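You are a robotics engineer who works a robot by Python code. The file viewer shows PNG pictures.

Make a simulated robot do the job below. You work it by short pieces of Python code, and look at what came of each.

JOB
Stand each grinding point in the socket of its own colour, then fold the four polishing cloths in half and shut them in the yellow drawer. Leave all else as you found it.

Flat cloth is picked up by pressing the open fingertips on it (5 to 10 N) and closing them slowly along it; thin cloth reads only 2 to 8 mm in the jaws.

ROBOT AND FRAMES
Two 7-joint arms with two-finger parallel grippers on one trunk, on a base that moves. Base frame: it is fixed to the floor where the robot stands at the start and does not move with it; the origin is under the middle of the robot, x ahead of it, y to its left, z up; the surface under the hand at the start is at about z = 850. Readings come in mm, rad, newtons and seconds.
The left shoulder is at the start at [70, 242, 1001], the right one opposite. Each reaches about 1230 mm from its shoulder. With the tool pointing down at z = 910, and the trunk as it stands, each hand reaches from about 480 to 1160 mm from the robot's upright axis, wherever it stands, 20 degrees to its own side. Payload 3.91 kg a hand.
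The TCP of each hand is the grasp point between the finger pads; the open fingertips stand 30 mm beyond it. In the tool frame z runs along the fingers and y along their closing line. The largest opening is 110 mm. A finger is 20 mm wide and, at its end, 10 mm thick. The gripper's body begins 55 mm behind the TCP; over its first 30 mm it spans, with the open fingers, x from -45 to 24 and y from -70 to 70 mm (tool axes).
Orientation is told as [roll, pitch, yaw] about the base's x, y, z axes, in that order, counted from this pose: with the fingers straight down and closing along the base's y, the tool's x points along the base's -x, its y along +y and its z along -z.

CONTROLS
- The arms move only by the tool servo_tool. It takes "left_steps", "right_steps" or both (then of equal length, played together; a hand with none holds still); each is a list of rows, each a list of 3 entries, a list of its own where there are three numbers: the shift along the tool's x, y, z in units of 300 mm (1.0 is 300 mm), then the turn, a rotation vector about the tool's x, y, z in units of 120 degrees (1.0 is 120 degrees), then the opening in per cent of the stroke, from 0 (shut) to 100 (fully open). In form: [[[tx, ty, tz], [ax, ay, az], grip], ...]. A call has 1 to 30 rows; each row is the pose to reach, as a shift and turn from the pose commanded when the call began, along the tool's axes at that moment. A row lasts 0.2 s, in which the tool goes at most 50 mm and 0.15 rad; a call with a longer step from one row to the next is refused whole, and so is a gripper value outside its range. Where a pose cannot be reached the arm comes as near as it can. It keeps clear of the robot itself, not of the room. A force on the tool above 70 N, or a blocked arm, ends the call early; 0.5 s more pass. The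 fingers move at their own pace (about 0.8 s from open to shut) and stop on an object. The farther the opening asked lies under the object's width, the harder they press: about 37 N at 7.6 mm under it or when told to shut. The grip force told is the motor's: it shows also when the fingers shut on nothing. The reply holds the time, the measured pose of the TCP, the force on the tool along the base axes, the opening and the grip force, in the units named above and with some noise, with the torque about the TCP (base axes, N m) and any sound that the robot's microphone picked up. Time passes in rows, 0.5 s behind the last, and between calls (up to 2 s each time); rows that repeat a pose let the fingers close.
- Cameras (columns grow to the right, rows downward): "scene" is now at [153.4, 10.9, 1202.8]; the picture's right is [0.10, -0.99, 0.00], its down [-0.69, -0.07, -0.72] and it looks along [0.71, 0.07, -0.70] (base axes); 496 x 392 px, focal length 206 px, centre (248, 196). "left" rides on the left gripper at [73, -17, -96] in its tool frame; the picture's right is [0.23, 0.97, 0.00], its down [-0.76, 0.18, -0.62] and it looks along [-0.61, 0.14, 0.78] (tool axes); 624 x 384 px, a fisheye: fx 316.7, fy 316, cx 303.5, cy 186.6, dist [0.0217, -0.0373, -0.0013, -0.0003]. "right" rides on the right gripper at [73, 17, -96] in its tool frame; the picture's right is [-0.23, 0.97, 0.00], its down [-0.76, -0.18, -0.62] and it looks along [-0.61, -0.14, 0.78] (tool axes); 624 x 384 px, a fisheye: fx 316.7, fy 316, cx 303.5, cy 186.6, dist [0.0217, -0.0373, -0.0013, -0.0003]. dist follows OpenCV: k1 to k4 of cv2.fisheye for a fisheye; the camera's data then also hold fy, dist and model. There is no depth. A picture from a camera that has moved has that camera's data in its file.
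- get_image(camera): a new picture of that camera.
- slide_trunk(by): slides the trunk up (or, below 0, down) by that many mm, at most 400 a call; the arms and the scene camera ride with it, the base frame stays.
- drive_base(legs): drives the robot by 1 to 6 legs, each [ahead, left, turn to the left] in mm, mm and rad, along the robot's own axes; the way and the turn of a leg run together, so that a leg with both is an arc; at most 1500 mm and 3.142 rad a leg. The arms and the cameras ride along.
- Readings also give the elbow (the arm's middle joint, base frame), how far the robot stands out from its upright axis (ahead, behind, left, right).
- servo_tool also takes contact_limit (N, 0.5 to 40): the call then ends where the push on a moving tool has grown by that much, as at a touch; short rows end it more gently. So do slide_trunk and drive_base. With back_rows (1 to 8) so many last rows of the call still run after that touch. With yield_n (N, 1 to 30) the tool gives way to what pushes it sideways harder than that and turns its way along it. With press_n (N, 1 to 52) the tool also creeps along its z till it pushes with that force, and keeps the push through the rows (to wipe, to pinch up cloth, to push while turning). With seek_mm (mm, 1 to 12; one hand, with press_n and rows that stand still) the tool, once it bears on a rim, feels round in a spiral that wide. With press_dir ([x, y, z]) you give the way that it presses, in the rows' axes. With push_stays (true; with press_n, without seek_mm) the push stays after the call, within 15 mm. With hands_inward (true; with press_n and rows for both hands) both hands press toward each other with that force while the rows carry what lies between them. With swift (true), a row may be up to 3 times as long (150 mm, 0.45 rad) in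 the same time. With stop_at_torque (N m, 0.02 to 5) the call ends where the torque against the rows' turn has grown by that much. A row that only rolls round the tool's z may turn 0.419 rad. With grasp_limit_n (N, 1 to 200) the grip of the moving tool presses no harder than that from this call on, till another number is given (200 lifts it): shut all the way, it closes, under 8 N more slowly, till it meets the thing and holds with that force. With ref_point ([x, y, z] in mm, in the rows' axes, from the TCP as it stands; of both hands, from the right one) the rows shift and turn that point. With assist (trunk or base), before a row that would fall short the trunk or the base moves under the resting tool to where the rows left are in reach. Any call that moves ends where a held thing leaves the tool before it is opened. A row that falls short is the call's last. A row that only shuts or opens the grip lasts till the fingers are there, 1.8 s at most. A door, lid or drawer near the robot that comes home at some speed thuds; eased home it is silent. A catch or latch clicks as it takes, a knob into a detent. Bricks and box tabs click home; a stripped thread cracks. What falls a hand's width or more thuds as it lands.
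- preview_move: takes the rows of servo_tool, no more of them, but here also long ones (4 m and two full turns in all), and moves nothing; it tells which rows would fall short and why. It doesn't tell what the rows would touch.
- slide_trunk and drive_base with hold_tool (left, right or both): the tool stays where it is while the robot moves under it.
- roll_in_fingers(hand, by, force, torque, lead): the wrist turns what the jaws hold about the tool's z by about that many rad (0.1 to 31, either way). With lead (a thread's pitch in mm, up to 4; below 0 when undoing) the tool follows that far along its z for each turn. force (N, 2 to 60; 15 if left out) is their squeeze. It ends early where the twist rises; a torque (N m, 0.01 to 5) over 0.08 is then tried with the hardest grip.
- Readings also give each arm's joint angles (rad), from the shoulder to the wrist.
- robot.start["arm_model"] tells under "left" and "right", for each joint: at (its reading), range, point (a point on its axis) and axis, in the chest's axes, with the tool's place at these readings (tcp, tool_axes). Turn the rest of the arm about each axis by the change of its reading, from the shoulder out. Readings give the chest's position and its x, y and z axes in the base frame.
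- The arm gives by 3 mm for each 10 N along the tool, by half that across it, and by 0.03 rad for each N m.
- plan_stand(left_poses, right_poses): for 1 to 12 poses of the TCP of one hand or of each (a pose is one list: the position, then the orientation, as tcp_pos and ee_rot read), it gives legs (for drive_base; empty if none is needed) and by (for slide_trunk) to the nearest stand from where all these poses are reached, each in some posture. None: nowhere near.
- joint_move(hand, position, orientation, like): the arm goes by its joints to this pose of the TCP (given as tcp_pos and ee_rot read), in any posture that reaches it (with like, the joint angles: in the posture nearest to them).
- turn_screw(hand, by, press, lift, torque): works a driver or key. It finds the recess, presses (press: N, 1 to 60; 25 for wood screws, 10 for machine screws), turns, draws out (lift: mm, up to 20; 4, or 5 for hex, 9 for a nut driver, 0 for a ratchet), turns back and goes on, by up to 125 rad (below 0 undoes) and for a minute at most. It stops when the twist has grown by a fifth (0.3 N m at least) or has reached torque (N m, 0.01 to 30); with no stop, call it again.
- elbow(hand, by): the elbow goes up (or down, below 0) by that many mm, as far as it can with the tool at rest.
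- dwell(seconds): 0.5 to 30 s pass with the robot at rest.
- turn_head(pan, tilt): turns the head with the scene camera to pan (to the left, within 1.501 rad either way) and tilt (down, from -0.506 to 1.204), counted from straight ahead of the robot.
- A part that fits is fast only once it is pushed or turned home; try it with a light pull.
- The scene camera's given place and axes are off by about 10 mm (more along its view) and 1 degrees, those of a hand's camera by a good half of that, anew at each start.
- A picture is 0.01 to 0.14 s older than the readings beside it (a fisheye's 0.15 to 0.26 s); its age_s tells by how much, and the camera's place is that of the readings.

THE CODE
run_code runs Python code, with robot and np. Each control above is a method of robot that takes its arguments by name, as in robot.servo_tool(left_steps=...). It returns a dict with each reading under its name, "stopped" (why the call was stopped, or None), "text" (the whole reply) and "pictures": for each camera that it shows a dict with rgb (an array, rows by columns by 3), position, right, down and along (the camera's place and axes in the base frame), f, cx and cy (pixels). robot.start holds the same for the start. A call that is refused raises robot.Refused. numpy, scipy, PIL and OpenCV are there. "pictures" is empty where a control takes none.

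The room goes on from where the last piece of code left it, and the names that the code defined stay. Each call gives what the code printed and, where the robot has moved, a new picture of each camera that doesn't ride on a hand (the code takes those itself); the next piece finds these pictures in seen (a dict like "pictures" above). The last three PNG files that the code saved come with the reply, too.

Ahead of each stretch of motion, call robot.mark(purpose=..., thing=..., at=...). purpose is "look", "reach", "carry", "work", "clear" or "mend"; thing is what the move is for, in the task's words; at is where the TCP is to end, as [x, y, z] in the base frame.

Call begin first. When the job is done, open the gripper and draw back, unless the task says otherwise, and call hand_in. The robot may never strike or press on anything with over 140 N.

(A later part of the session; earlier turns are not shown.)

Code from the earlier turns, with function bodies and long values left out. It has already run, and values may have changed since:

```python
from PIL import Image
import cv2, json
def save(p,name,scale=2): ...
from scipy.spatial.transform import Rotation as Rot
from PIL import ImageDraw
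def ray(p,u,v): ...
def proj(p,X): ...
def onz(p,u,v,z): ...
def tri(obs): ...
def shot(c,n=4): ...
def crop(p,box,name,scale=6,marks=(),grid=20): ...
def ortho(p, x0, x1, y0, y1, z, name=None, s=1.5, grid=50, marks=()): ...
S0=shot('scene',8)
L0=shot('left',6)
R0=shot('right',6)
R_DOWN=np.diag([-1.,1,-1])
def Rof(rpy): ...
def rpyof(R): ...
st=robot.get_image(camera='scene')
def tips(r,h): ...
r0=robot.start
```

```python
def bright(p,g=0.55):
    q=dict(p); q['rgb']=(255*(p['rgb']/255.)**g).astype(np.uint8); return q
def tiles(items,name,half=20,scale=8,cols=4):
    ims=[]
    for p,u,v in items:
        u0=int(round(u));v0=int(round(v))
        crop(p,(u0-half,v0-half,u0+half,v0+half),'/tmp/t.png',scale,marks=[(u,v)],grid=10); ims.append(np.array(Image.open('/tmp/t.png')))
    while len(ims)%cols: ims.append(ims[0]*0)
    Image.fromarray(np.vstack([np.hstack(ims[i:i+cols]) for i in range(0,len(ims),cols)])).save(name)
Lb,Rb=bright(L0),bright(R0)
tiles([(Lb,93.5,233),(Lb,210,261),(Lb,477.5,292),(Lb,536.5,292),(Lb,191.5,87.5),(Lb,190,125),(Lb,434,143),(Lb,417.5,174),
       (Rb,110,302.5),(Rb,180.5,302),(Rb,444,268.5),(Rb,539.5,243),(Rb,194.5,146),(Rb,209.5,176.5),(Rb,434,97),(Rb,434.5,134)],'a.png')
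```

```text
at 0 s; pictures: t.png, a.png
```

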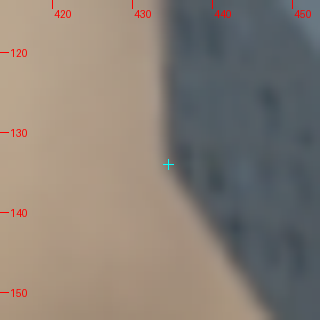

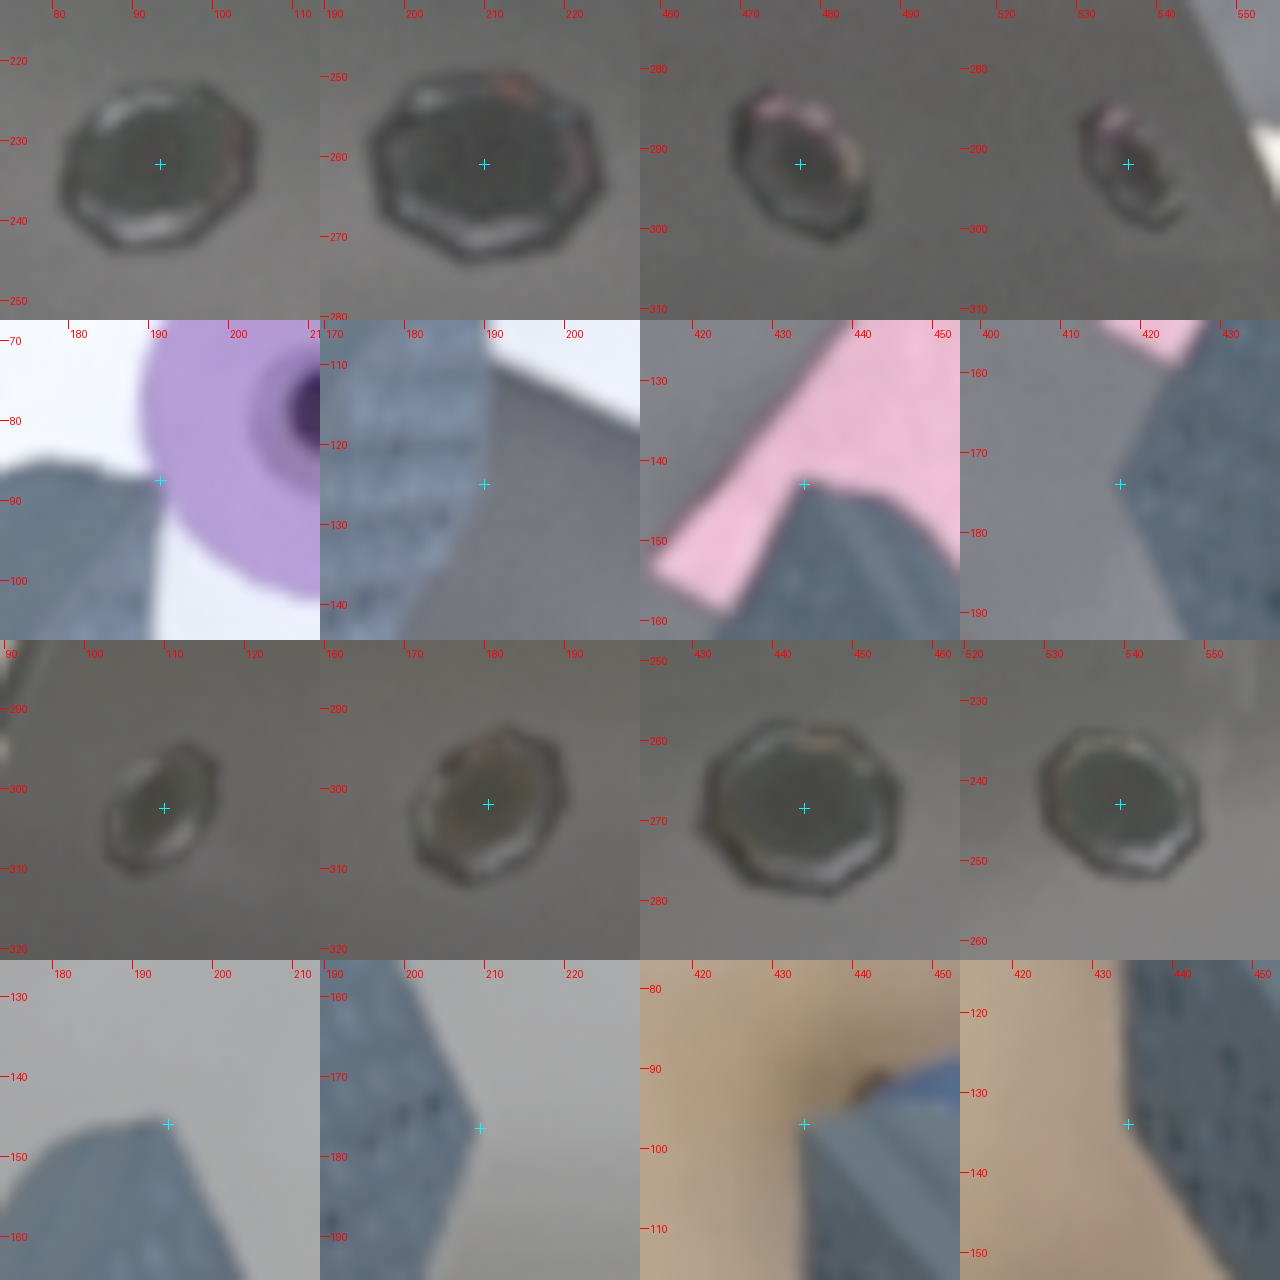

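```python
from scipy.optimize import least_squares
def camR(p):
    M=np.stack([p['right'],p['down'],p['along']],1); U,_,Vt=np.linalg.svd(M); return U@Vt
MOUNT={}
for h,p in(('left',L0),('right',R0)):
    Rt=Rof(r0[h+'_ee_rot']);T=np.array(r0[h+'_tcp_pos'])
    MOUNT[h]=(Rt.T@camR(p),Rt.T@(p['position']-T)); print(h,MOUNT[h][0].T.round(4),MOUNT[h][1].round(2))
S0['cam']='scene';L0['cam']='left';R0['cam']='right'
def toolpose(p):
    Rm,tm=MOUNT[p['cam']];Rt=camR(p)@Rm.T; return Rt,p['position']-Rt@tm
CAL={c:np.zeros(6) for c in('scene','left','right')}
def fix(p,cal=None):
    c=(cal or CAL)[p['cam']];R=camR(p);q=dict(p)
    q['position']=p['position']+R@c[:3];R2=R@Rot.from_rotvec(c[3:]).as_matrix()
    q['right'],q['down'],q['along']=R2.T;return q
_shot=shot
def shot(c,n=4):
    p=_shot(c,n);p['cam']=c;return p
OBS=[]   # (pic, name, u, v, sigma)
GOBS=[]  # (pic, toolpose, func(g)->tool point, u, v, sigma)
ZG={}    # name -> z group
ZP={}    # z group -> (prior, sigma)
def tipf(sy,sx,w=110): return lambda g:np.array([sx*g[0],sy*(w/2+g[1]),g[2]])
def scr(k): return lambda g:np.array([g[3],[-g[6],-g[5],g[5],g[6]][k],g[4]])
for p,sc,tp in((L0,[(93,233),(210,261.3),(477.7,292),(536.7,292.2)],[(192,87.3),(190,125.5),(433.6,142.5),(417,174)]),
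               (R0,[(109.7,302.7),(180.6,302.2),(443.7,268.5),(539.5,243)],[(194.3,145.3),(209.3,176.3),(433.5,96.6),(434.2,134.3)])):
    TP=toolpose(p)
    for k,(u,v) in enumerate(sc): GOBS.append((p,TP,scr(k),u,v,0.6))
    for (sy,sx),(u,v) in zip(((-1,1),(-1,-1),(1,1),(1,-1)),tp): GOBS.append((p,TP,tipf(sy,sx),u,v,0.6))
TR,TL=toolpose(R0),toolpose(L0)
for k,(u,v) in zip((3,2,1,0),((331.5,81.3),(340.7,81.7),(363.2,82),(372.3,82.2))): GOBS.append((S0,TR,scr(k),u,v,0.5))
for k,(u,v) in zip((3,1,0),((113.5,99.3),(141.2,100),(149.2,100.2))): GOBS.append((S0,TL,scr(k),u,v,0.5))
GOBS+=[(S0,TR,tipf(-1,-1),358,116,.7),(S0,TR,tipf(-1,1),360,119,.7),(S0,TR,tipf(1,1),317.2,117.4,.7),(S0,TL,tipf(1,-1),131,129,.7),(S0,TL,tipf(1,1),127.3,131.3,.7)]
def add(p,d,sig=0.6):
    for n,(u,v) in d.items(): OBS.append((p,n,u,v,sig))
add(L0,dict(s_purple=(212.6,79.3),s_yellow=(309.7,127.3),s_white=(370.8,38.5),pinkc=(415,153.5),orangec=(391.3,190.7),plateFR=(158.5,93.3)))
add(S0,dict(s_purple=(169.4,141.8),s_yellow=(153.4,137.9),s_white=(139.1,147.7),pinkc=(134.8,144.7),orangec=(140,139.7),plateFR=(188.5,146.2),
   s_red=(156,151.8),s_orange=(140.6,163.7),s_blue=(123,177.3),s_green=(123,159),s_pink=(104.7,171.7)),0.4)
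add(R0,dict(t_yellow=(502,27),t_pink=(574,65.5),t_red=(537,137),h_pink=(538.5,44.8),h_red=(513,113.5),h_yellow=(469,14),h_white=(418,165),blockFR=(373.5,194.7)))
add(S0,dict(t_yellow=(295.5,130.5),t_pink=(273.8,125.3),t_red=(280.7,119),h_pink=(272.6,138.7),h_red=(279.6,130),h_purple=(264.7,148.6),h_orange=(286.6,154),blockFR=(315.5,123.5),blockNL=(250.7,152.5),blockNR=(291.7,163.3)),0.4)
COL=['purple','yellow','white','red','orange','blue','green','pink']
for c in COL: ZG['s_'+c]='sock';ZG['h_'+c]='block'
for n in('blockFR','blockNL','blockNR'):ZG[n]='block'
ZG['pinkc']=ZG['orangec']='cloth'
ZP.update(sock=(885,50),block=(885,50),cloth=(852,10))
G0=np.array([10,0,30,24,-62,30,53.]);GS=np.array([.5,.7,1.5,5,10,10,10]);GP=G0.copy()
PTS={};ZV={}
def ba(verbose=True):
    global GP
    names=sorted({o[1] for o in OBS});zg=sorted({ZG[n] for n in names if n in ZG})
    cams=['scene','left','right']
    x0=list(np.concatenate([CAL[c] for c in cams]))+list(GP)+[ZV.get(z,ZP[z][0]) for z in zg];idx={}
    for n in names:
        ob=[(fix(o[0]),o[2],o[3]) for o in OBS if o[1]==n]
        X=PTS[n] if n in PTS else (onz(*ob[0],ZV.get(ZG[n],ZP[ZG[n]][0])) if n in ZG else tri(ob)[0])
        idx[n]=len(x0);x0+=list(X[:2] if n in ZG else X)
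    def un(x):
        cal={c:x[6*i:6*i+6] for i,c in enumerate(cams)};g=x[18:25];zv={z:x[25+i] for i,z in enumerate(zg)}
        pts={n:(np.r_[x[i:i+2],zv[ZG[n]]] if n in ZG else x[i:i+3]) for n,i in idx.items()}
        return cal,g,zv,pts
    def res(x):
        cal,g,zv,pts=un(x);r=[];F={}
        def fx(p):
            if id(p) not in F:F[id(p)]=fix(p,cal)
            return F[id(p)]
        for p,n,u,v,s in OBS: r+=list((proj(fx(p),pts[n])-[u,v])/s)
        for p,(Rt,T),f,u,v,s in GOBS: r+=list((proj(fx(p),T+Rt@f(g))-[u,v])/s)
        r+=list(cal['scene']/[8,8,12,.015,.015,.015])
        for c in cams[1:]: r+=list(cal[c]/[4,4,6,.009,.009,.009])
        r+=list((g-G0)/GS);r+=[(zv[z]-ZP[z][0])/ZP[z][1] for z in zg]
        return np.array(r)
    s=least_squares(res,np.array(x0,float),x_scale='jac',loss='soft_l1',f_scale=2)
    cal,g,zv,pts=un(s.x);CAL.update(cal);GP=g;ZV.update(zv);PTS.update(pts)
    sd=np.sqrt(np.diag(np.linalg.pinv(s.jac.T@s.jac)));r=res(s.x)
    if verbose:
        for i,c in enumerate(cams):print(c,cal[c][:3].round(1),np.degrees(cal[c][3:]).round(2),'sd',sd[6*i:6*i+3].round(1),np.degrees(sd[6*i+3:6*i+6]).round(2))
        print('g',g.round(1),{k:round(v,1) for k,v in zv.items()},sd[25:25+len(zg)].round(1),'rms',np.sqrt(np.mean(r**2)).round(2))
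        for n in names: print(n,pts[n].round(1),sd[idx[n]:idx[n]+(2 if n in ZG else 3)].round(1),[ (o[0]['cam'][0],)+tuple(float(a) for a in (r[2*i:2*i+2]*o[4]).round(1)) for i,o in enumerate(OBS) if o[1]==n and np.abs(r[2*i:2*i+2]).max()>1.5])
        print('grip',np.round(r[2*len(OBS):2*len(OBS)+2*len(GOBS)],1))
np.set_printoptions(suppress=True,linewidth=160)
ba()
```

```text
left [[ 0.2271  0.9739 -0.0018]
 [-0.7626  0.1767 -0.6223]
 [-0.6057  0.1427  0.7828]] [ 72.94 -17.95 -95.56]
right [[-2.265e-01  9.740e-01 -4.000e-04]
 [-7.626e-01 -1.776e-01 -6.220e-01]
 [-6.059e-01 -1.406e-01  7.830e-01]] [ 72.79  17.11 -95.79]
scene [-4.1  5.7 -4.5] [-0.82 -0.01  0.42] sd [3.3 3.6 1.8] [0.36 0.24 0.14]
left [-4.5  5.1  7.4] [ 0.09  0.23 -0.64] sd [0.4 1.1 1.4] [0.31 0.15 0.1 ]
right [-5.4  1.6  3.8] [-0.37  0.12  0.02] sd [0.3 1.1 1.4] [0.32 0.13 0.1 ]
g [  9.6   0.7  29.9  22.8 -63.2  25.5  46.3] {'block': np.float64(884.8), 'cloth': np.float64(850.2), 'sock': np.float64(891.8)} [1.9 2.9 1.9] rms 0.47
blockFR [ 821.6 -145.   884.8] [1.6 0.6] []
blockNL [629.9  55.8 884.8] [2.6 1.4] []
blockNR [589.7 -54.  884.8] [2.5 1.4] []
h_orange [631.4 -42.4 884.8] [2.6 1.3] []
h_pink [710.2  -3.4 884.8] [1.  0.9] []
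h_purple [653.1  18.2 884.8] [2.7 1.3] []
h_red [766.1 -24.6 884.8] [1.2 0.8] []
h_white [ 799.4 -107.1  884.8] [1.4 0.6] []
h_yellow [686.8 -64.7 884.8] [0.9 0.7] []
orangec [729.4 434.6 850.2] [2.1 1.6] [('s', 0.6, -0.6)]
pinkc [691.7 437.9 850.2] [1.6 1.6] []
plateFR [681.4 252.7 862.3] [1.1 0.7 2.2] []
s_blue [488.2 344.8 891.8] [2. 2.] []
s_green [559.1 383.9 891.8] [2.2 1.9] []
s_orange [543.5 328.4 891.8] [2.2 1.8] []
s_pink [504.3 400.4 891.8] [2.1 2.1] []
s_purple [654.1 294.9 891.8] [0.8 0.4] []
s_red [599.5 311.8 891.8] [2.4 1.6] []
s_white [615.1 366.3 891.8] [0.6 0.4] []
s_yellow [670.2 350.2 891.8] [0.9 0.4] []
t_pink [710.4  -3.4 927. ] [0.9 1.  1.9] []
t_red [766.  -24.8 920.5] [1.3 1.  2. ] []
t_yellow [686.6 -64.4 925.2] [0.8 0.8 2. ] []
grip [-0.2  0.2  0.3 -0.6  0.   0.2 -0.3  0.4  0.3  0.  -0.8  1.1  0.2 -0.6  0.2 -0.4  0.1  0.  -0.2  0.2  0.1 -0.  -0.1 -0.2 -0.2 -0.3  0.2  0.3 -0.   0.7 -0.4
 -0.8 -0.2 -0.  -0.4 -0.4 -0.4 -0.   0.  -0.  -1.3 -0.3 -0.5 -0.   0.   0.1 -0.3 -0.3 -0.3 -0.2  0.3 -0.   0.4 -0.7  0.9  0.6]
at 0 s; pictures: none, as the robot has not moved
```

```python
from scipy.spatial.transform import Slerp
from scipy.ndimage import uniform_filter1d
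# symmetric nominal mounts
for h,s in(('left',-1),('right',1)):
    M=np.array([[-.2267*s,.9740,0],[-.7626,-.1774*s,-.6221],[-.6058,-.1410*s,.7830]]).T;U,_,Vt=np.linalg.svd(M)
    print(h,np.round(Rot.from_matrix((U@Vt).T@MOUNT[h][0]).as_rotvec(),4))
    MOUNT[h]=(U@Vt,np.array([72.9,17.1*s,-95.7]))
for i in range(3):
    p=shot('left',1);print(p['position'],p['along'],toolpose(p)[1].round(2),rpyof(toolpose(p)[0]).round(4))
GOBS=[(p,(toolpose(L0) if TP[1][1]>0 else toolpose(R0)),f,u,v,s) for p,TP,f,u,v,s in GOBS]
ba(False)
CMD={h:toolpose(p) for h,p in(('left',L0),('right',R0))}
GRIP={'left':100.,'right':100.};LAST=r0
def RR(yaw,pitch=0,roll=0): return Rof(np.radians([roll,pitch,yaw]))
def pct(mm): return float(np.clip(mm/1.1,0,100))
def dense(h,wps,step=42,astep=0.125,sm=1.2):
    R,T=CMD[h];g=GRIP[h];Ps=[T];Q=[np.zeros(3)];Gs=[g];R0_=R;ds=0.02
    for w in wps:
        T2=np.array(w[0],float);R2=w[1] if len(w)>1 and w[1] is not None else R
        if len(w)>2 and w[2] is not None:g=w[2]
        st_=w[3] if len(w)>3 else step
        rv=Rot.from_matrix(R.T@R2).as_rotvec()
        n=max(1,int(np.ceil(max(np.linalg.norm(T2-T)/st_,np.linalg.norm(rv)/astep)/ds)))
        for k in range(1,n+1):
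            Ps.append(T+(T2-T)*k/n);Q.append(Rot.from_matrix(R0_.T@R@Rot.from_rotvec(rv*k/n).as_matrix()).as_rotvec());Gs.append(g)
        R,T=R2,T2
    A=np.hstack([np.array(Ps),np.array(Q)]);w=min(int(sm/ds),len(A)-1)
    if w>2:
        B=np.vstack([2*A[0]-A[w:0:-1],A,2*A[-1]-A[-2:-w-2:-1]]);A=uniform_filter1d(B,w|1,axis=0)[w:-w]
    return A,np.array(Gs),(len(A)-1)*ds
def rows_for(h,D,n,ramp=1.2):
    A,Gs,L=D;R0_,T0=CMD[h];t=np.linspace(0,n,400);r=min(ramp,n/2)
    v=np.minimum(1,np.minimum(t,n-t)/r+1e-3);s=np.r_[0,np.cumsum((v[1:]+v[:-1])/2)];s/=s[-1]
    rows=[]
    for k in range(1,n+1):
        f=np.interp(k,t,s)*(len(A)-1);a=np.array([np.interp(f,np.arange(len(A)),A[:,j]) for j in range(6)])
        rows.append([(R0_.T@(a[:3]-T0)/300).tolist(),(a[3:]/np.radians(120)).tolist(),float(Gs[int(np.ceil(f-1e-6))])])
    return rows
def mk(left=None,right=None,hold=0,n=None,**kw):
    D={h:dense(h,w,**kw) for h,w in(('left',left),('right',right)) if w}
    n=n or max(1,int(np.ceil(max(d[2] for d in D.values())+1.2)))
    out={}
    for h in D:
        r=rows_for(h,D[h],n);out[h+'_steps']=r+[r[-1]]*hold
    return out
def meas(r,h): return Rof(r[h+'_ee_rot']),np.array(r[h+'_tcp_pos'])
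def report(r,hs=('left','right')):
    print('t',r.get('t'),'stopped:',r['stopped'])
    for h in hs: print(' ',h,r[h+'_tcp_pos'],np.degrees(r[h+'_ee_rot']).round(1),'F',r[h+'_contact_force'],'w',r[h+'_gripper_width'],'gf',r[h+'_gripper_force'])
    known=('t:','left_','right_','trunk travel','robot x','stands out','chest ','head pan')
    for l in r['text'].splitlines():
        if not l.startswith(known):print('  >',l)
def play(steps,quiet=False,**kw):
    global LAST
    r=robot.servo_tool(**steps,**kw);LAST=r
    for h in('left','right'):
        if h+'_steps' in steps:
            row=steps[h+'_steps'][-1];R,T=CMD[h]
            R2=R@Rot.from_rotvec(np.array(row[1])*np.radians(120)).as_matrix();T2=T+R@np.array(row[0])*300
            Rm,Tm=meas(r,h);GRIP[h]=row[2]
            if r['stopped'] or np.linalg.norm(Tm-T2)>3 or any(k in kw for k in('press_n','yield_n')): CMD[h]=(Rm,Tm)
            else: CMD[h]=(R2,T2)
    if not quiet: report(r,[h for h in('left','right') if h+'_steps' in steps])
    return r
def go(left=None,right=None,hold=0,n=None,step=42,astep=0.125,sm=1.2,quiet=False,**kw):
    return play(mk(left,right,hold,n,step=step,astep=astep,sm=sm),quiet,**kw)
def prev(left=None,right=None):
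    st={}
    for h,w in(('left',left),('right',right)):
        if w:
            R0_,T0=CMD[h]
            st[h+'_steps']=[[(R0_.T@(np.array(a[0])-T0)/300).tolist(),(Rot.from_matrix(R0_.T@a[1]).as_rotvec()/np.radians(120)).tolist(),GRIP[h]] for a in w]
    r=robot.preview_move(**st);print(r['text']);return r
def vcam(h,R,T):
    Rm,tm=MOUNT[h];p=dict(L0 if h=='left' else R0);p['position']=np.array(T)+R@tm;p['right'],p['down'],p['along']=(R@Rm).T;return fix(p)
RG=RR(-18,-20)
socks=np.array([PTS['s_'+c] for c in COL])
for T,R in(([650,570,965],RR(-90,-35)),([640,570,955],RR(-75,-30)),([640,565,960],RR(-100,-40))):
    q=vcam('left',R,T);print(q['position'].round(),proj(q,socks).round().tolist(),proj(q,socks+[0,0,40]).round().tolist())
RLp=RR(-90,-35);TLp=np.array([650,570,965.])
prev(left=[(TLp,RLp)]*5,right=[([653,18,1000],RG),([654,295,940],RG),([504,400,930],RG),([488,345,930],RG),([820,-46,935],RG)])
```

```text
left [-0.0003  0.0017  0.0007]
right [0.0001 0.0005 0.0002]
[ 583.9  330.8 1047.1] [ 0.6054  0.1423 -0.7831] [656.75 348.06 951.39] [-0.0003  0.0001  0.0025]
[ 583.9  330.8 1047.1] [ 0.6054  0.1423 -0.7831] [656.75 348.06 951.39] [-0.0003  0.0001  0.0025]
[ 583.9  330.8 1047.1] [ 0.6054  0.1423 -0.7831] [656.75 348.06 951.39] [-0.0003  0.0001  0.0025]
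[ 630.  675. 1005.] [[276.0, 186.0], [296.0, 175.0], [247.0, 161.0], [233.0, 174.0], [186.0, 161.0], [140.0, 147.0], [193.0, 144.0], [139.0, 128.0]] [[271.0, 217.0], [291.0, 211.0], [239.0, 198.0], [226.0, 206.0], [178.0, 193.0], [130.0, 180.0], [183.0, 182.0], [126.0, 166.0]]
[ 594.  663. 1004.] [[222.0, 203.0], [248.0, 194.0], [201.0, 175.0], [180.0, 186.0], [134.0, 168.0], [86.0, 148.0], [147.0, 152.0], [92.0, 128.0]] [[215.0, 234.0], [241.0, 230.0], [191.0, 213.0], [172.0, 220.0], [123.0, 203.0], [73.0, 183.0], [134.0, 192.0], [76.0, 169.0]]
[639. 675. 990.] [[325.0, 177.0], [344.0, 167.0], [293.0, 155.0], [281.0, 167.0], [233.0, 156.0], [186.0, 146.0], [237.0, 141.0], [181.0, 129.0]] [[320.0, 209.0], [339.0, 203.0], [286.0, 192.0], [275.0, 199.0], [226.0, 189.0], [177.0, 179.0], [228.0, 180.0], [171.0, 167.0]]
every row is in reach
at 0 s; pictures: scene
```

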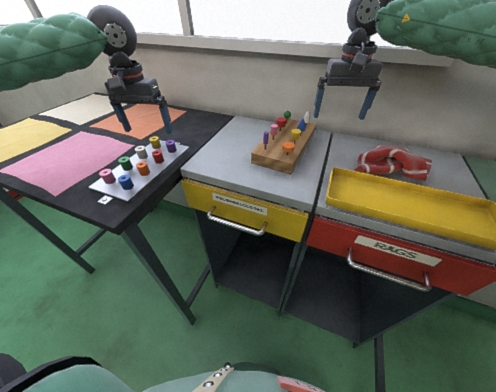

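```python
RLp=RR(-108,-45);TLp=np.array([636,528,975.])
q=vcam('left',RLp,TLp);print(q['position'].round(),proj(q,socks).round().tolist(),proj(q,socks+[0,0,40]).round().tolist())
robot.mark(purpose='reach',thing='purple grinding point',at=[653,18,1000])
r=go(left=[([650,420,975],RR(-45,-18)),(TLp,RLp)],right=[([700,-120,1005],RR(-6,-7),pct(34)),([653,18,1000],RG)])
print(r['text'])
L1=shot('left');R1=shot('right');S1=shot('scene')
save(L1,'a.png');save(R1,'b.png')
for h,p in(('left',L1),('right',R1)):print(toolpose(p)[1].round(2),np.degrees(rpyof(toolpose(p)[0])).round(2),CMD[h][1].round(2))
```

```text
[651. 639. 996.] [[365.0, 143.0], [385.0, 129.0], [327.0, 116.0], [316.0, 132.0], [264.0, 122.0], [212.0, 112.0], [264.0, 103.0], [204.0, 92.0]] [[361.0, 178.0], [380.0, 170.0], [320.0, 157.0], [310.0, 168.0], [257.0, 157.0], [204.0, 147.0], [255.0, 144.0], [193.0, 133.0]]
t 4.8 stopped: None
  left [635.3, 528.4, 976.6] [   0.   -45.2 -108. ] F [0.9, 0.0, 1.2] w 110.0 gf 0.1
  right [652.0, 16.7, 1000.9] [ -0.1 -20.  -18.2] F [-0.1, 0.0, 0.2] w 33.8 gf 0.0
  > left joints allow a turn about the tool's z of: [1.571, -4.538]
  > right joints allow a turn about the tool's z of: [4.189, -1.571]
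t: 4.8
left_tcp_pos: [635.3, 528.4, 976.6]
left_ee_rot: [0.0, -0.789, -1.885]
left_contact_force: [0.9, 0.0, 1.2]
left_torque: [0.1, 0.04, -0.1]
left_gripper_width: 110.0
left_gripper_force: 0.1
left_joint angles: [1.658, 1.41, -1.449, 1.723, 2.409, -1.707, -1.428]
left_elbow: [192.0, 770.0, 1017.0]
right_tcp_pos: [652.0, 16.7, 1000.9]
right_ee_rot: [-0.002, -0.349, -0.318]
right_contact_force: [-0.1, 0.0, 0.2]
right_torque: [-0.01, 0.0, 0.0]
right_gripper_width: 33.8
right_gripper_force: 0.0
right_joint angles: [1.92, 0.492, -1.576, 2.04, -1.567, 1.672, -1.293]
right_elbow: [534.0, -465.0, 1170.0]
left joints allow a turn about the tool's z of: [1.571, -4.538]
right joints allow a turn about the tool's z of: [4.189, -1.571]
trunk travel left (down, up): [-446.0, 494.0]
robot x, y, heading: [-1.4, 1.9, -0.007]
stands out: [740.0, 270.0, 850.0, 530.0]
chest position: [8.1, 3.8, 1000.6]
chest axes: [[1.0, -0.0001, -0.0081], [0.0001, 1.0, -0.0038], [0.0081, 0.0038, 1.0]]
head pan, tilt: [0.103, 0.763]
[635.41 527.04 976.77] [  -0.19  -45.3  -107.8 ] [636. 528. 975.]
[ 652.26   16.59 1001.08] [ -0.09 -20.03 -18.13] [ 653.   18. 1000.]
at 5 s; pictures: scene, a.png, b.png
```

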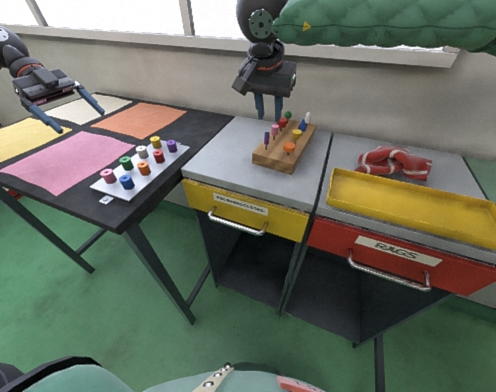

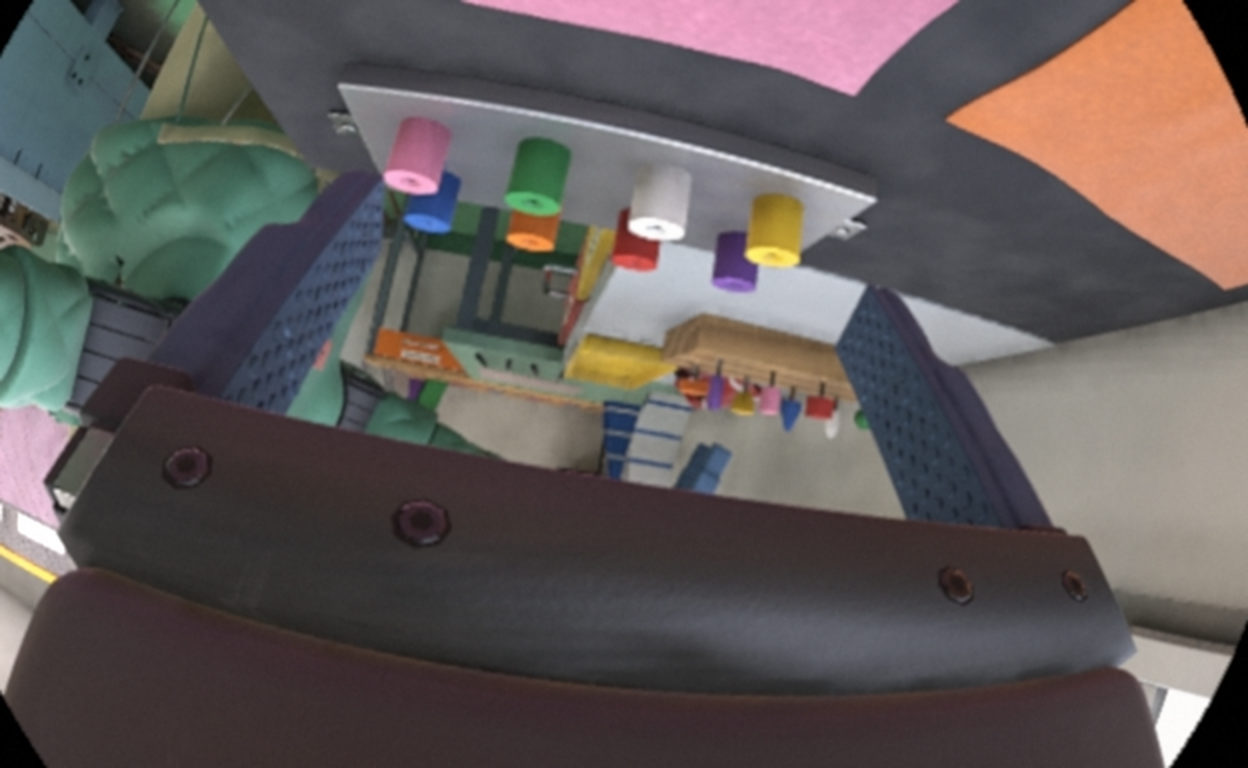

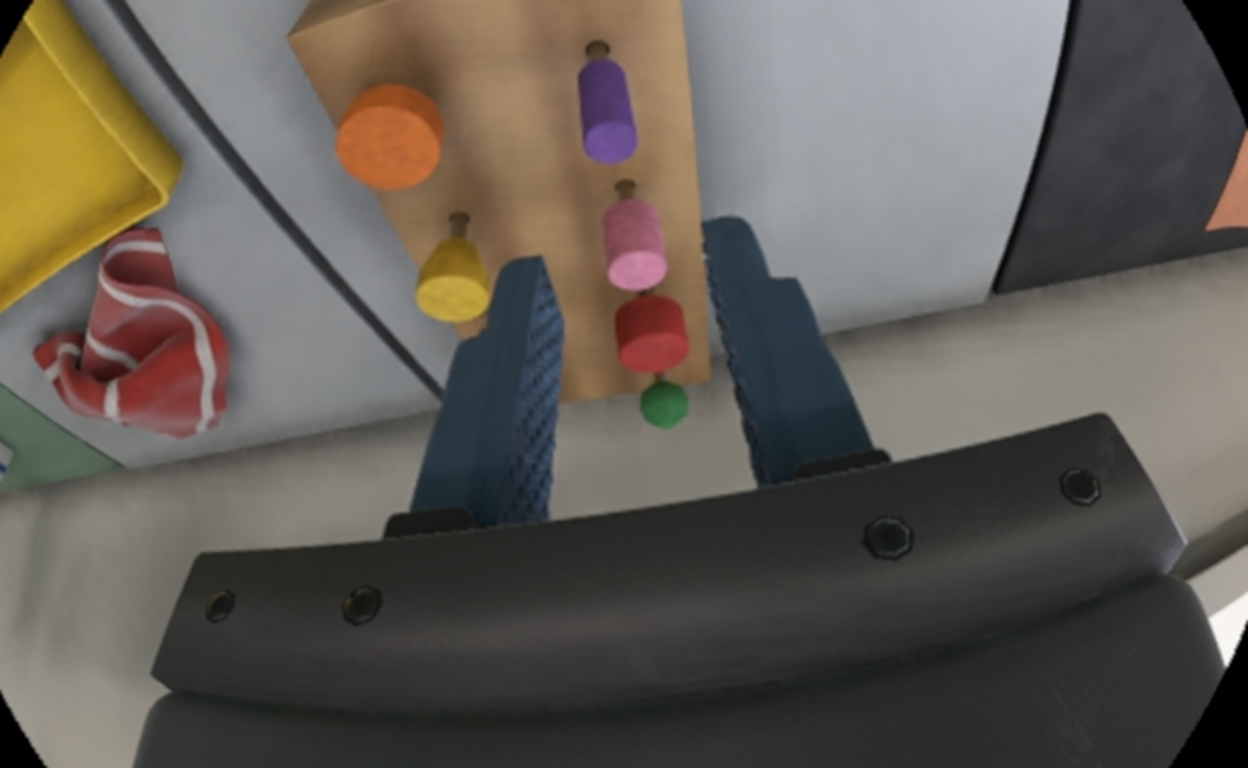

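```python
L1=shot('left',6);R1=shot('right',6);S1=shot('scene',6)
for h,p in(('left',L1),('right',R1)):print(toolpose(p)[1].round(2),np.degrees(rpyof(toolpose(p)[0])).round(2),CMD[h][1].round(2))
allp=np.array([v for v in PTS.values()])
crop(L1,(160,30,450,230),'a.png',5,marks=proj(fix(L1),allp),grid=10)
crop(R1,(135,0,385,220),'b.png',5,marks=proj(fix(R1),allp),grid=10)
```

```text
[635.41 527.04 976.77] [  -0.19  -45.3  -107.8 ] [636. 528. 975.]
[ 652.26   16.59 1001.08] [ -0.09 -20.03 -18.13] [ 653.   18. 1000.]
at 5 s; pictures: a.png, b.png
```

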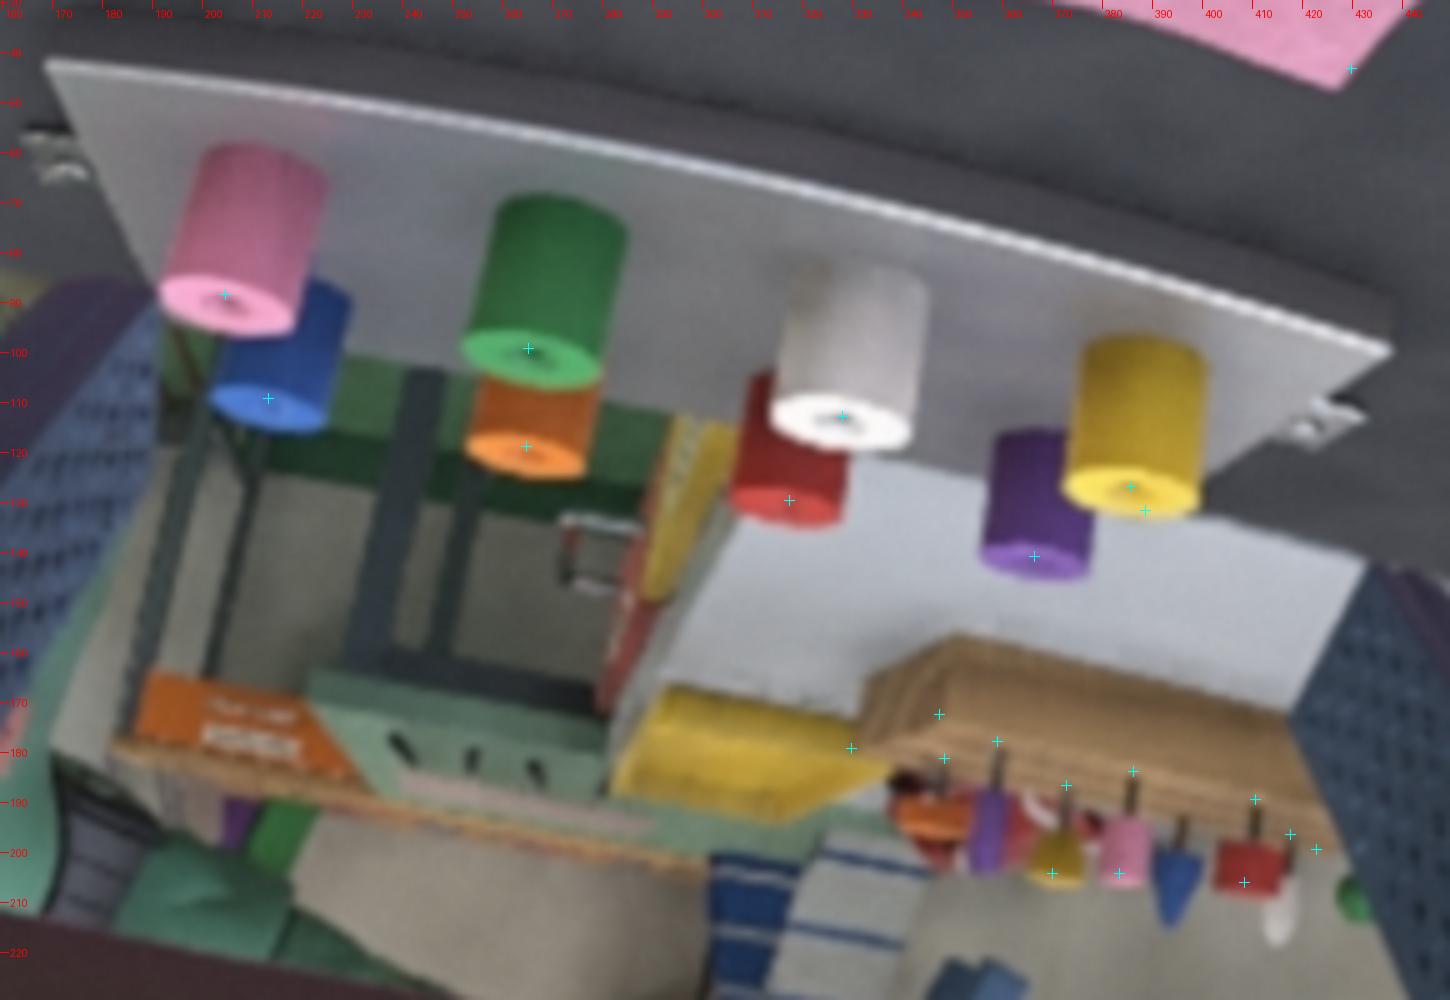

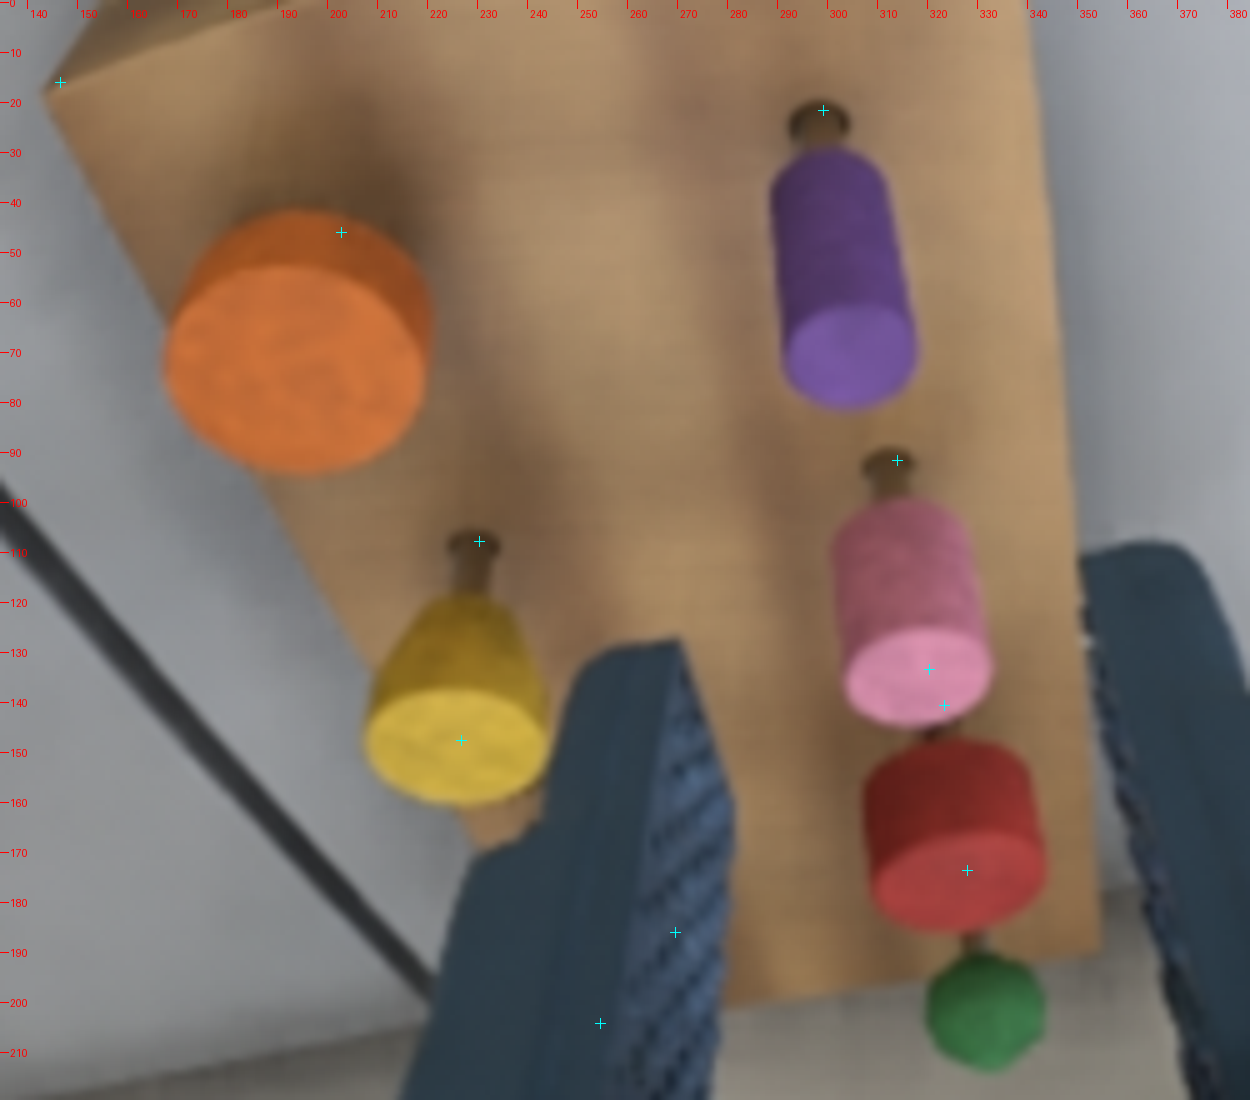

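```python
add(R1,dict(t_purple=(304.5,70.7),h_purple=(298.5,24.8),h_pink=(312.3,92.6),t_pink=(318,134.8),t_red=(326.2,175.8),t_yellow=(226,148.8),h_yellow=(229.3,108.7),t_orange=(193.5,73.3),c_green=(331.7,201.8),blockNR=(143,18)))
TP=toolpose(R1)
GOBS+=[(R1,TP,tipf(-1,1,34),270.4,126.8,.7),(R1,TP,tipf(-1,-1,34),281.5,159,1),(R1,TP,tipf(1,1,34),350,110.5,.7)]
add(L1,dict(s_pink=(205.3,90.3),s_green=(266,101.2),s_white=(328,113.8),s_yellow=(385.8,127.8),s_blue=(213.3,111),s_orange=(264.7,120.3),s_red=(317.2,130.7),s_purple=(366.4,141.6),pinkc=(427.3,47.6),
 t_purple=(356.7,203.5),t_pink=(384.2,205.8),t_yellow=(370.8,205.7),t_red=(409,207.5),t_blue=(393.5,215),t_white=(415,218.3),c_green=(431,209.3),h_purple=(359.4,179.3),h_pink=(386.2,185.3),h_red=(410.8,191.2),h_blue=(396,192.6)))
add(S0,dict(t_purple=(265.7,131.7),t_orange=(288,144.3),c_green=(286.8,113.8),t_white=(306.8,110.3),t_blue=(302,117.7),h_blue=(299.5,134.5)),0.45)
add(R0,dict(t_white=(438.5,209.5),h_blue=(443,94)),1.0)
ba()
def ring(c,r,n=24): 
    a=np.linspace(0,2*np.pi,n,endpoint=False);return np.array(c)+r*np.stack([np.cos(a),np.sin(a),0*a],1)
q=fix(R1)
for n,w in(('t_purple',26.5),('t_pink',29.3),('t_red',35),('t_yellow',36.5),('t_orange',52.5),('c_green',24)):
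    uv=proj(q,ring(PTS[n],5));print(n,'dia',round(10*w/np.ptp(uv[:,0]),1))
q=fix(L1)
for n,(u,v) in dict(purple=(358,187.7),pink=(385.5,193.3),red=(410,198),blue=(395.3,200),yellow=(372.5,195.7),orange=(348,190)).items():
    X=PTS['h_'+n];zz=np.arange(885,930,.2);uv=proj(q,np.c_[np.tile(X[:2],(len(zz),1)),zz]);print(n,'head bottom',zz[np.argmin(abs(uv[:,1]-v))].round(1))
```

```text
scene [-1.   6.6 -4. ] [-0.67 -0.18  0.31] sd [2.3 2.2 1.2] [0.22 0.18 0.09]
left [-4.9  5.3  7. ] [ 0.24  0.11 -0.54] sd [0.2 0.5 0.8] [0.07 0.07 0.08]
right [-5.6  2.2  3.6] [-0.24  0.26 -0.02] sd [0.2 0.6 0.7] [0.15 0.09 0.07]
g [  9.6   0.8  30.   23.  -63.9  25.2  45.9] {'block': np.float64(886.6), 'cloth': np.float64(853.0), 'sock': np.float64(892.3)} [0.9 0.7 0.7] rms 0.53
blockFR [ 820.1 -144.7  886.6] [0.8 0.5] []
blockNL [628.3  54.5 886.6] [2.1 1.2] []
blockNR [588.6 -56.1 886.6] [0.6 0.5] []
c_green [819.1 -46.2 916.5] [1.4 0.9 1.3] []
h_blue [741.3 -86.7 886.6] [0.8 0.7] []
h_orange [629.9 -43.2 886.6] [2.1 1.2] []
h_pink [709.2  -4.2 886.6] [0.5 0.5] []
h_purple [653.5  16.9 886.6] [0.6 0.4] []
h_red [764.9 -25.1 886.6] [0.7 0.6] []
h_white [ 798.1 -107.1  886.6] [0.8 0.6] []
h_yellow [686.2 -65.  886.6] [0.5 0.4] []
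orangec [727.2 432.2 853. ] [0.8 0.7] [('s', 0.7, -0.8)]
pinkc [690.2 435.5 853. ] [0.4 0.5] []
plateFR [680.7 252.  862.8] [0.9 0.6 1.6] []
s_blue [487.2 342.6 892.3] [1.  1.3] []
s_green [558.9 382.1 892.3] [0.7 1.2] []
s_orange [542.7 326.6 892.3] [0.8 1.2] []
s_pink [503.8 398.4 892.3] [0.9 1.2] []
s_purple [653.5 294.2 892.3] [0.4 0.4] []
s_red [598.8 310.5 892.3] [0.7 1.2] []
s_white [614.7 365.7 892.3] [0.3 0.3] []
s_yellow [669.8 349.4 892.3] [0.4 0.3] []
t_blue [742.8 -84.5 938.5] [1.5 1.4 1.4] []
t_orange [630.2 -42.8 915.9] [0.9 1.  1.7] []
t_pink [709.5  -4.5 928.6] [0.5 0.4 0.9] []
t_purple [653.7  16.7 935.4] [0.8 0.5 1.2] []
t_red [764.8 -25.8 922.5] [0.6 0.5 1. ] []
t_white [ 798.9 -106.7  936.7] [1.2 0.8 1.4] [('s', 0.8, 0.5)]
t_yellow [686.2 -64.7 926.6] [0.4 0.4 0.9] []
grip [ 0.1  0.1 -0.1 -0.8 -0.3  0.3  0.2  0.5  0.6  0.5 -0.3  1.4  0.4 -0.8  0.8 -0.5 -0.2  0.1  0.1  0.2  0.1 -0.1 -0.2 -0.2 -0.4 -0.7 -0.2 -0.1 -0.2  0.6 -0.6
 -1.  -0.4 -0.2 -0.7 -0.6 -1.  -0.2 -0.7 -0.1 -1.2 -0.4 -1.  -0.  -0.6  0.1 -0.6  0.1 -0.6  0.2 -0.2  0.3  0.4 -0.5  0.8  0.8 -0.2  0.1  0.   2.5 -0.1  0.4]
t_purple dia 13.5
t_pink dia 19.5
t_red dia 29.1
t_yellow dia 25.6
t_orange dia 31.6
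c_green dia 24.1
purple head bottom 903.4
pink head bottom 903.4
red head bottom 902.2
blue head bottom 903.2
yellow head bottom 904.4
orange head bottom 903.2
at 5 s; pictures: none, as the robot has not moved
```

```python
HEAD=dict(purple=(13.5,917,901.5),pink=(19.5,916,901.5),red=(29,913,901.5),orange=(32,910,901),yellow=(25.5,923,904),green=(24,916,902),blue=(23,904.5,896),white=(15,914,901))
AX=dict(purple=(653.6,16.8),pink=(709.4,-4.3),red=(764.9,-25.4),green=(820,-46.4),orange=(630.2,-43.2),yellow=(686.2,-64.8),blue=(741.9,-86),white=(798.2,-107))
def grasp_tcp(c):
    w,zg,zt=HEAD[c];z=RG[:,2];d=(zg-zt)/-z[2]
    return np.r_[AX[c],zg]+(d-30)*z
def sync(h,p=None):
    Rm,Tm=meas(LAST,h)
    if p is not None:
        Rp,Tp=toolpose(p);Tm=(Tm+Tp)/2;Rm=Rot.from_matrix([Rm,Rp]).mean().as_matrix()
    CMD[h]=(Rm,Tm);return Rm,Tm
sync('right',R1)
T=grasp_tcp('purple');print(T)
robot.mark(purpose='reach',thing='purple grinding point',at=T.tolist())
go(right=[(T,RG)],step=25)
R2=shot('right');print(toolpose(R2)[1].round(2))
def viewR(p,name,marks=(),box=(215,20,415,230)): crop(bright(p,.8),box,name,4,marks=proj(fix(p),np.array(marks)) if len(marks) else (),grid=10)
viewR(R2,'a.png',[PTS['t_purple'],PTS['h_purple'],PTS['t_pink'],PTS['h_pink']])
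```

```text
[649.2070075   18.22736979 929.69077862]
t 6.2 stopped: None
  right [649.3, 18.8, 930.2] [ -0.1 -20.1 -18.2] F [0.2, 0.0, 0.2] w 33.8 gf 0.1
  > right joints allow a turn about the tool's z of: [4.363, -1.745]
[649.39  18.68 930.34]
at 6 s; pictures: scene, a.png
```

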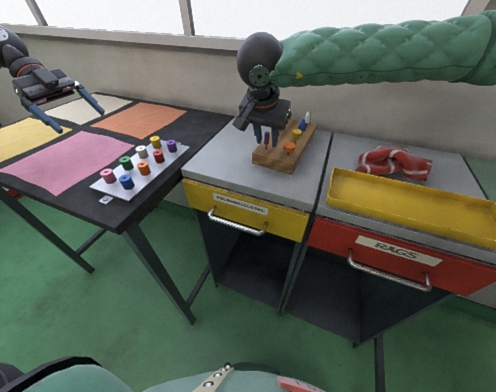

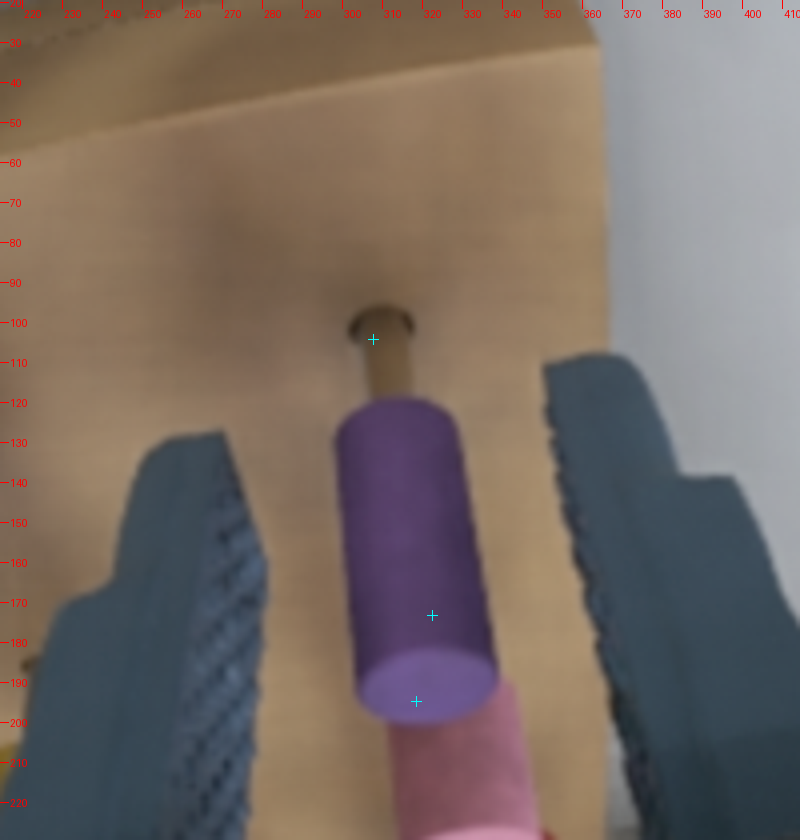

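```python
add(R2,dict(t_purple=(321,191),h_purple=(309.8,101.7),blockNL=(364,30.5)))
ba(False);print({k:PTS[k].round(1) for k in('t_purple','h_purple','s_purple','h_pink')},ZV)
R_,T_=CMD['right']
go(right=[(T_,R_,0)],n=1,grasp_limit_n=20)
Tg=meas(LAST,'right')[1]
R3=shot('right');viewR(R3,'a.png',[PTS['t_purple'],PTS['h_purple']])
```

```text
{'t_purple': array([655. ,  16.9, 933.3]), 'h_purple': array([653.1,  17.9, 886. ]), 's_purple': array([653.6, 294.3, 892.1]), 'h_pink': array([709.2,  -4. , 886. ])} {'block': np.float64(886.0328211980735), 'cloth': np.float64(852.8089805664389), 'sock': np.float64(892.1362835642467)}
t 7.7 stopped: None
  right [649.2, 18.4, 929.6] [  0.  -20.1 -17.7] F [0.1, 0.0, 0.2] w 13.0 gf 17.7
  > right joints allow a turn about the tool's z of: [4.363, -1.745]
at 8 s; pictures: scene, a.png
```

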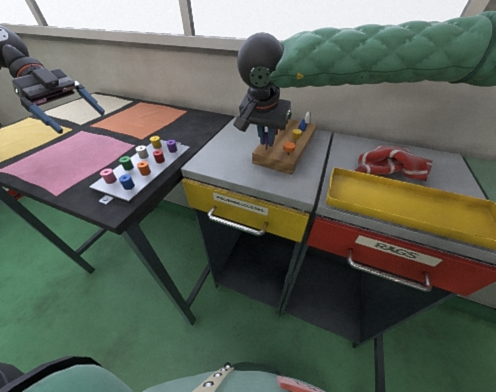

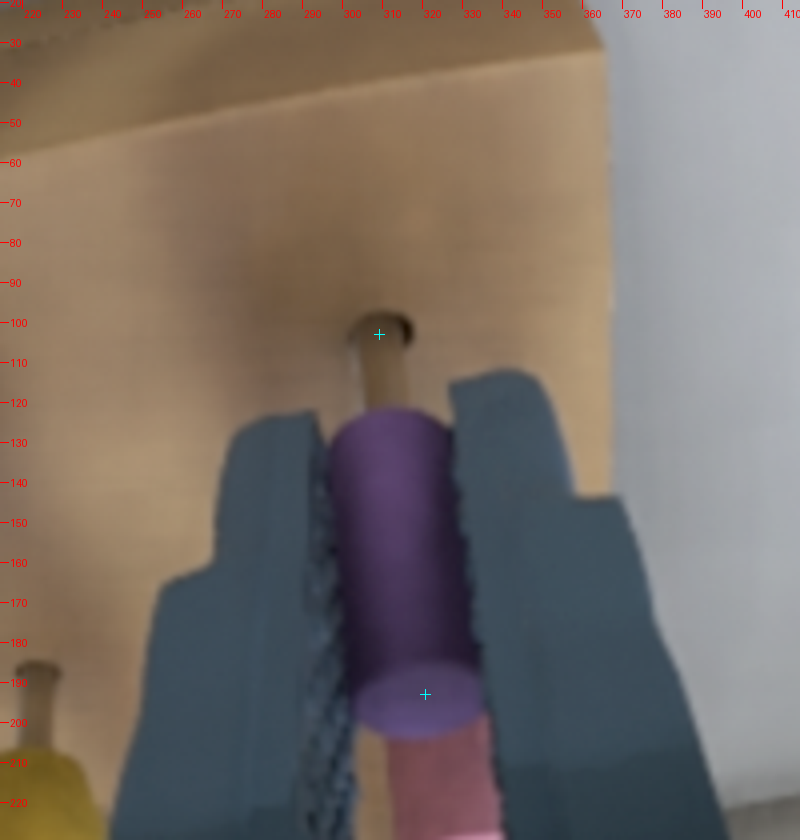

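```python
print(toolpose(R3)[1].round(2),np.degrees(rpyof(toolpose(R3)[0])).round(2),CMD['right'][1].round(2))
Tg=CMD['right'][1].copy();off=Tg[:2]-np.array([653.5,17.6])
T=np.r_[PTS['s_purple'][:2]+off,Tg[2]+48]
robot.mark(purpose='carry',thing='purple grinding point',at=T.tolist())
go(right=[(Tg+[0,0,36],RG,None,22),(Tg+[0,6,60],RG),(T+[0,-30,12],RG),(T,RG)])
R4=shot('right');L4=shot('left',6);print(toolpose(R4)[1].round(2),np.degrees(rpyof(toolpose(R4)[0])).round(2),CMD['right'][1].round(2))
s=PTS['s_purple'];mk_=[s+[0,0,z] for z in(0,10,20,30,40,50)]
viewR(R4,'a.png',mk_+[PTS['s_'+c] for c in COL],box=(200,0,480,200))
crop(L4,(320,100,420,230),'b.png',8,marks=proj(fix(L4),np.array(mk_)),grid=10)
```

```text
[649.52  18.35 929.54] [  0.02 -20.14 -17.68] [649.21  18.23 929.69]
t 10.2 stopped: None
  right [648.4, 295.1, 978.0] [  0.2 -20.  -17.9] F [0.1, -0.4, -0.1] w 13.0 gf 17.6
  > right joints allow a turn about the tool's z of: [4.189, -1.745]
[648.41 295.21 978.23] [  0.16 -19.93 -17.88] [649.26 294.93 977.69]
at 10 s; pictures: scene, a.png, b.png
```

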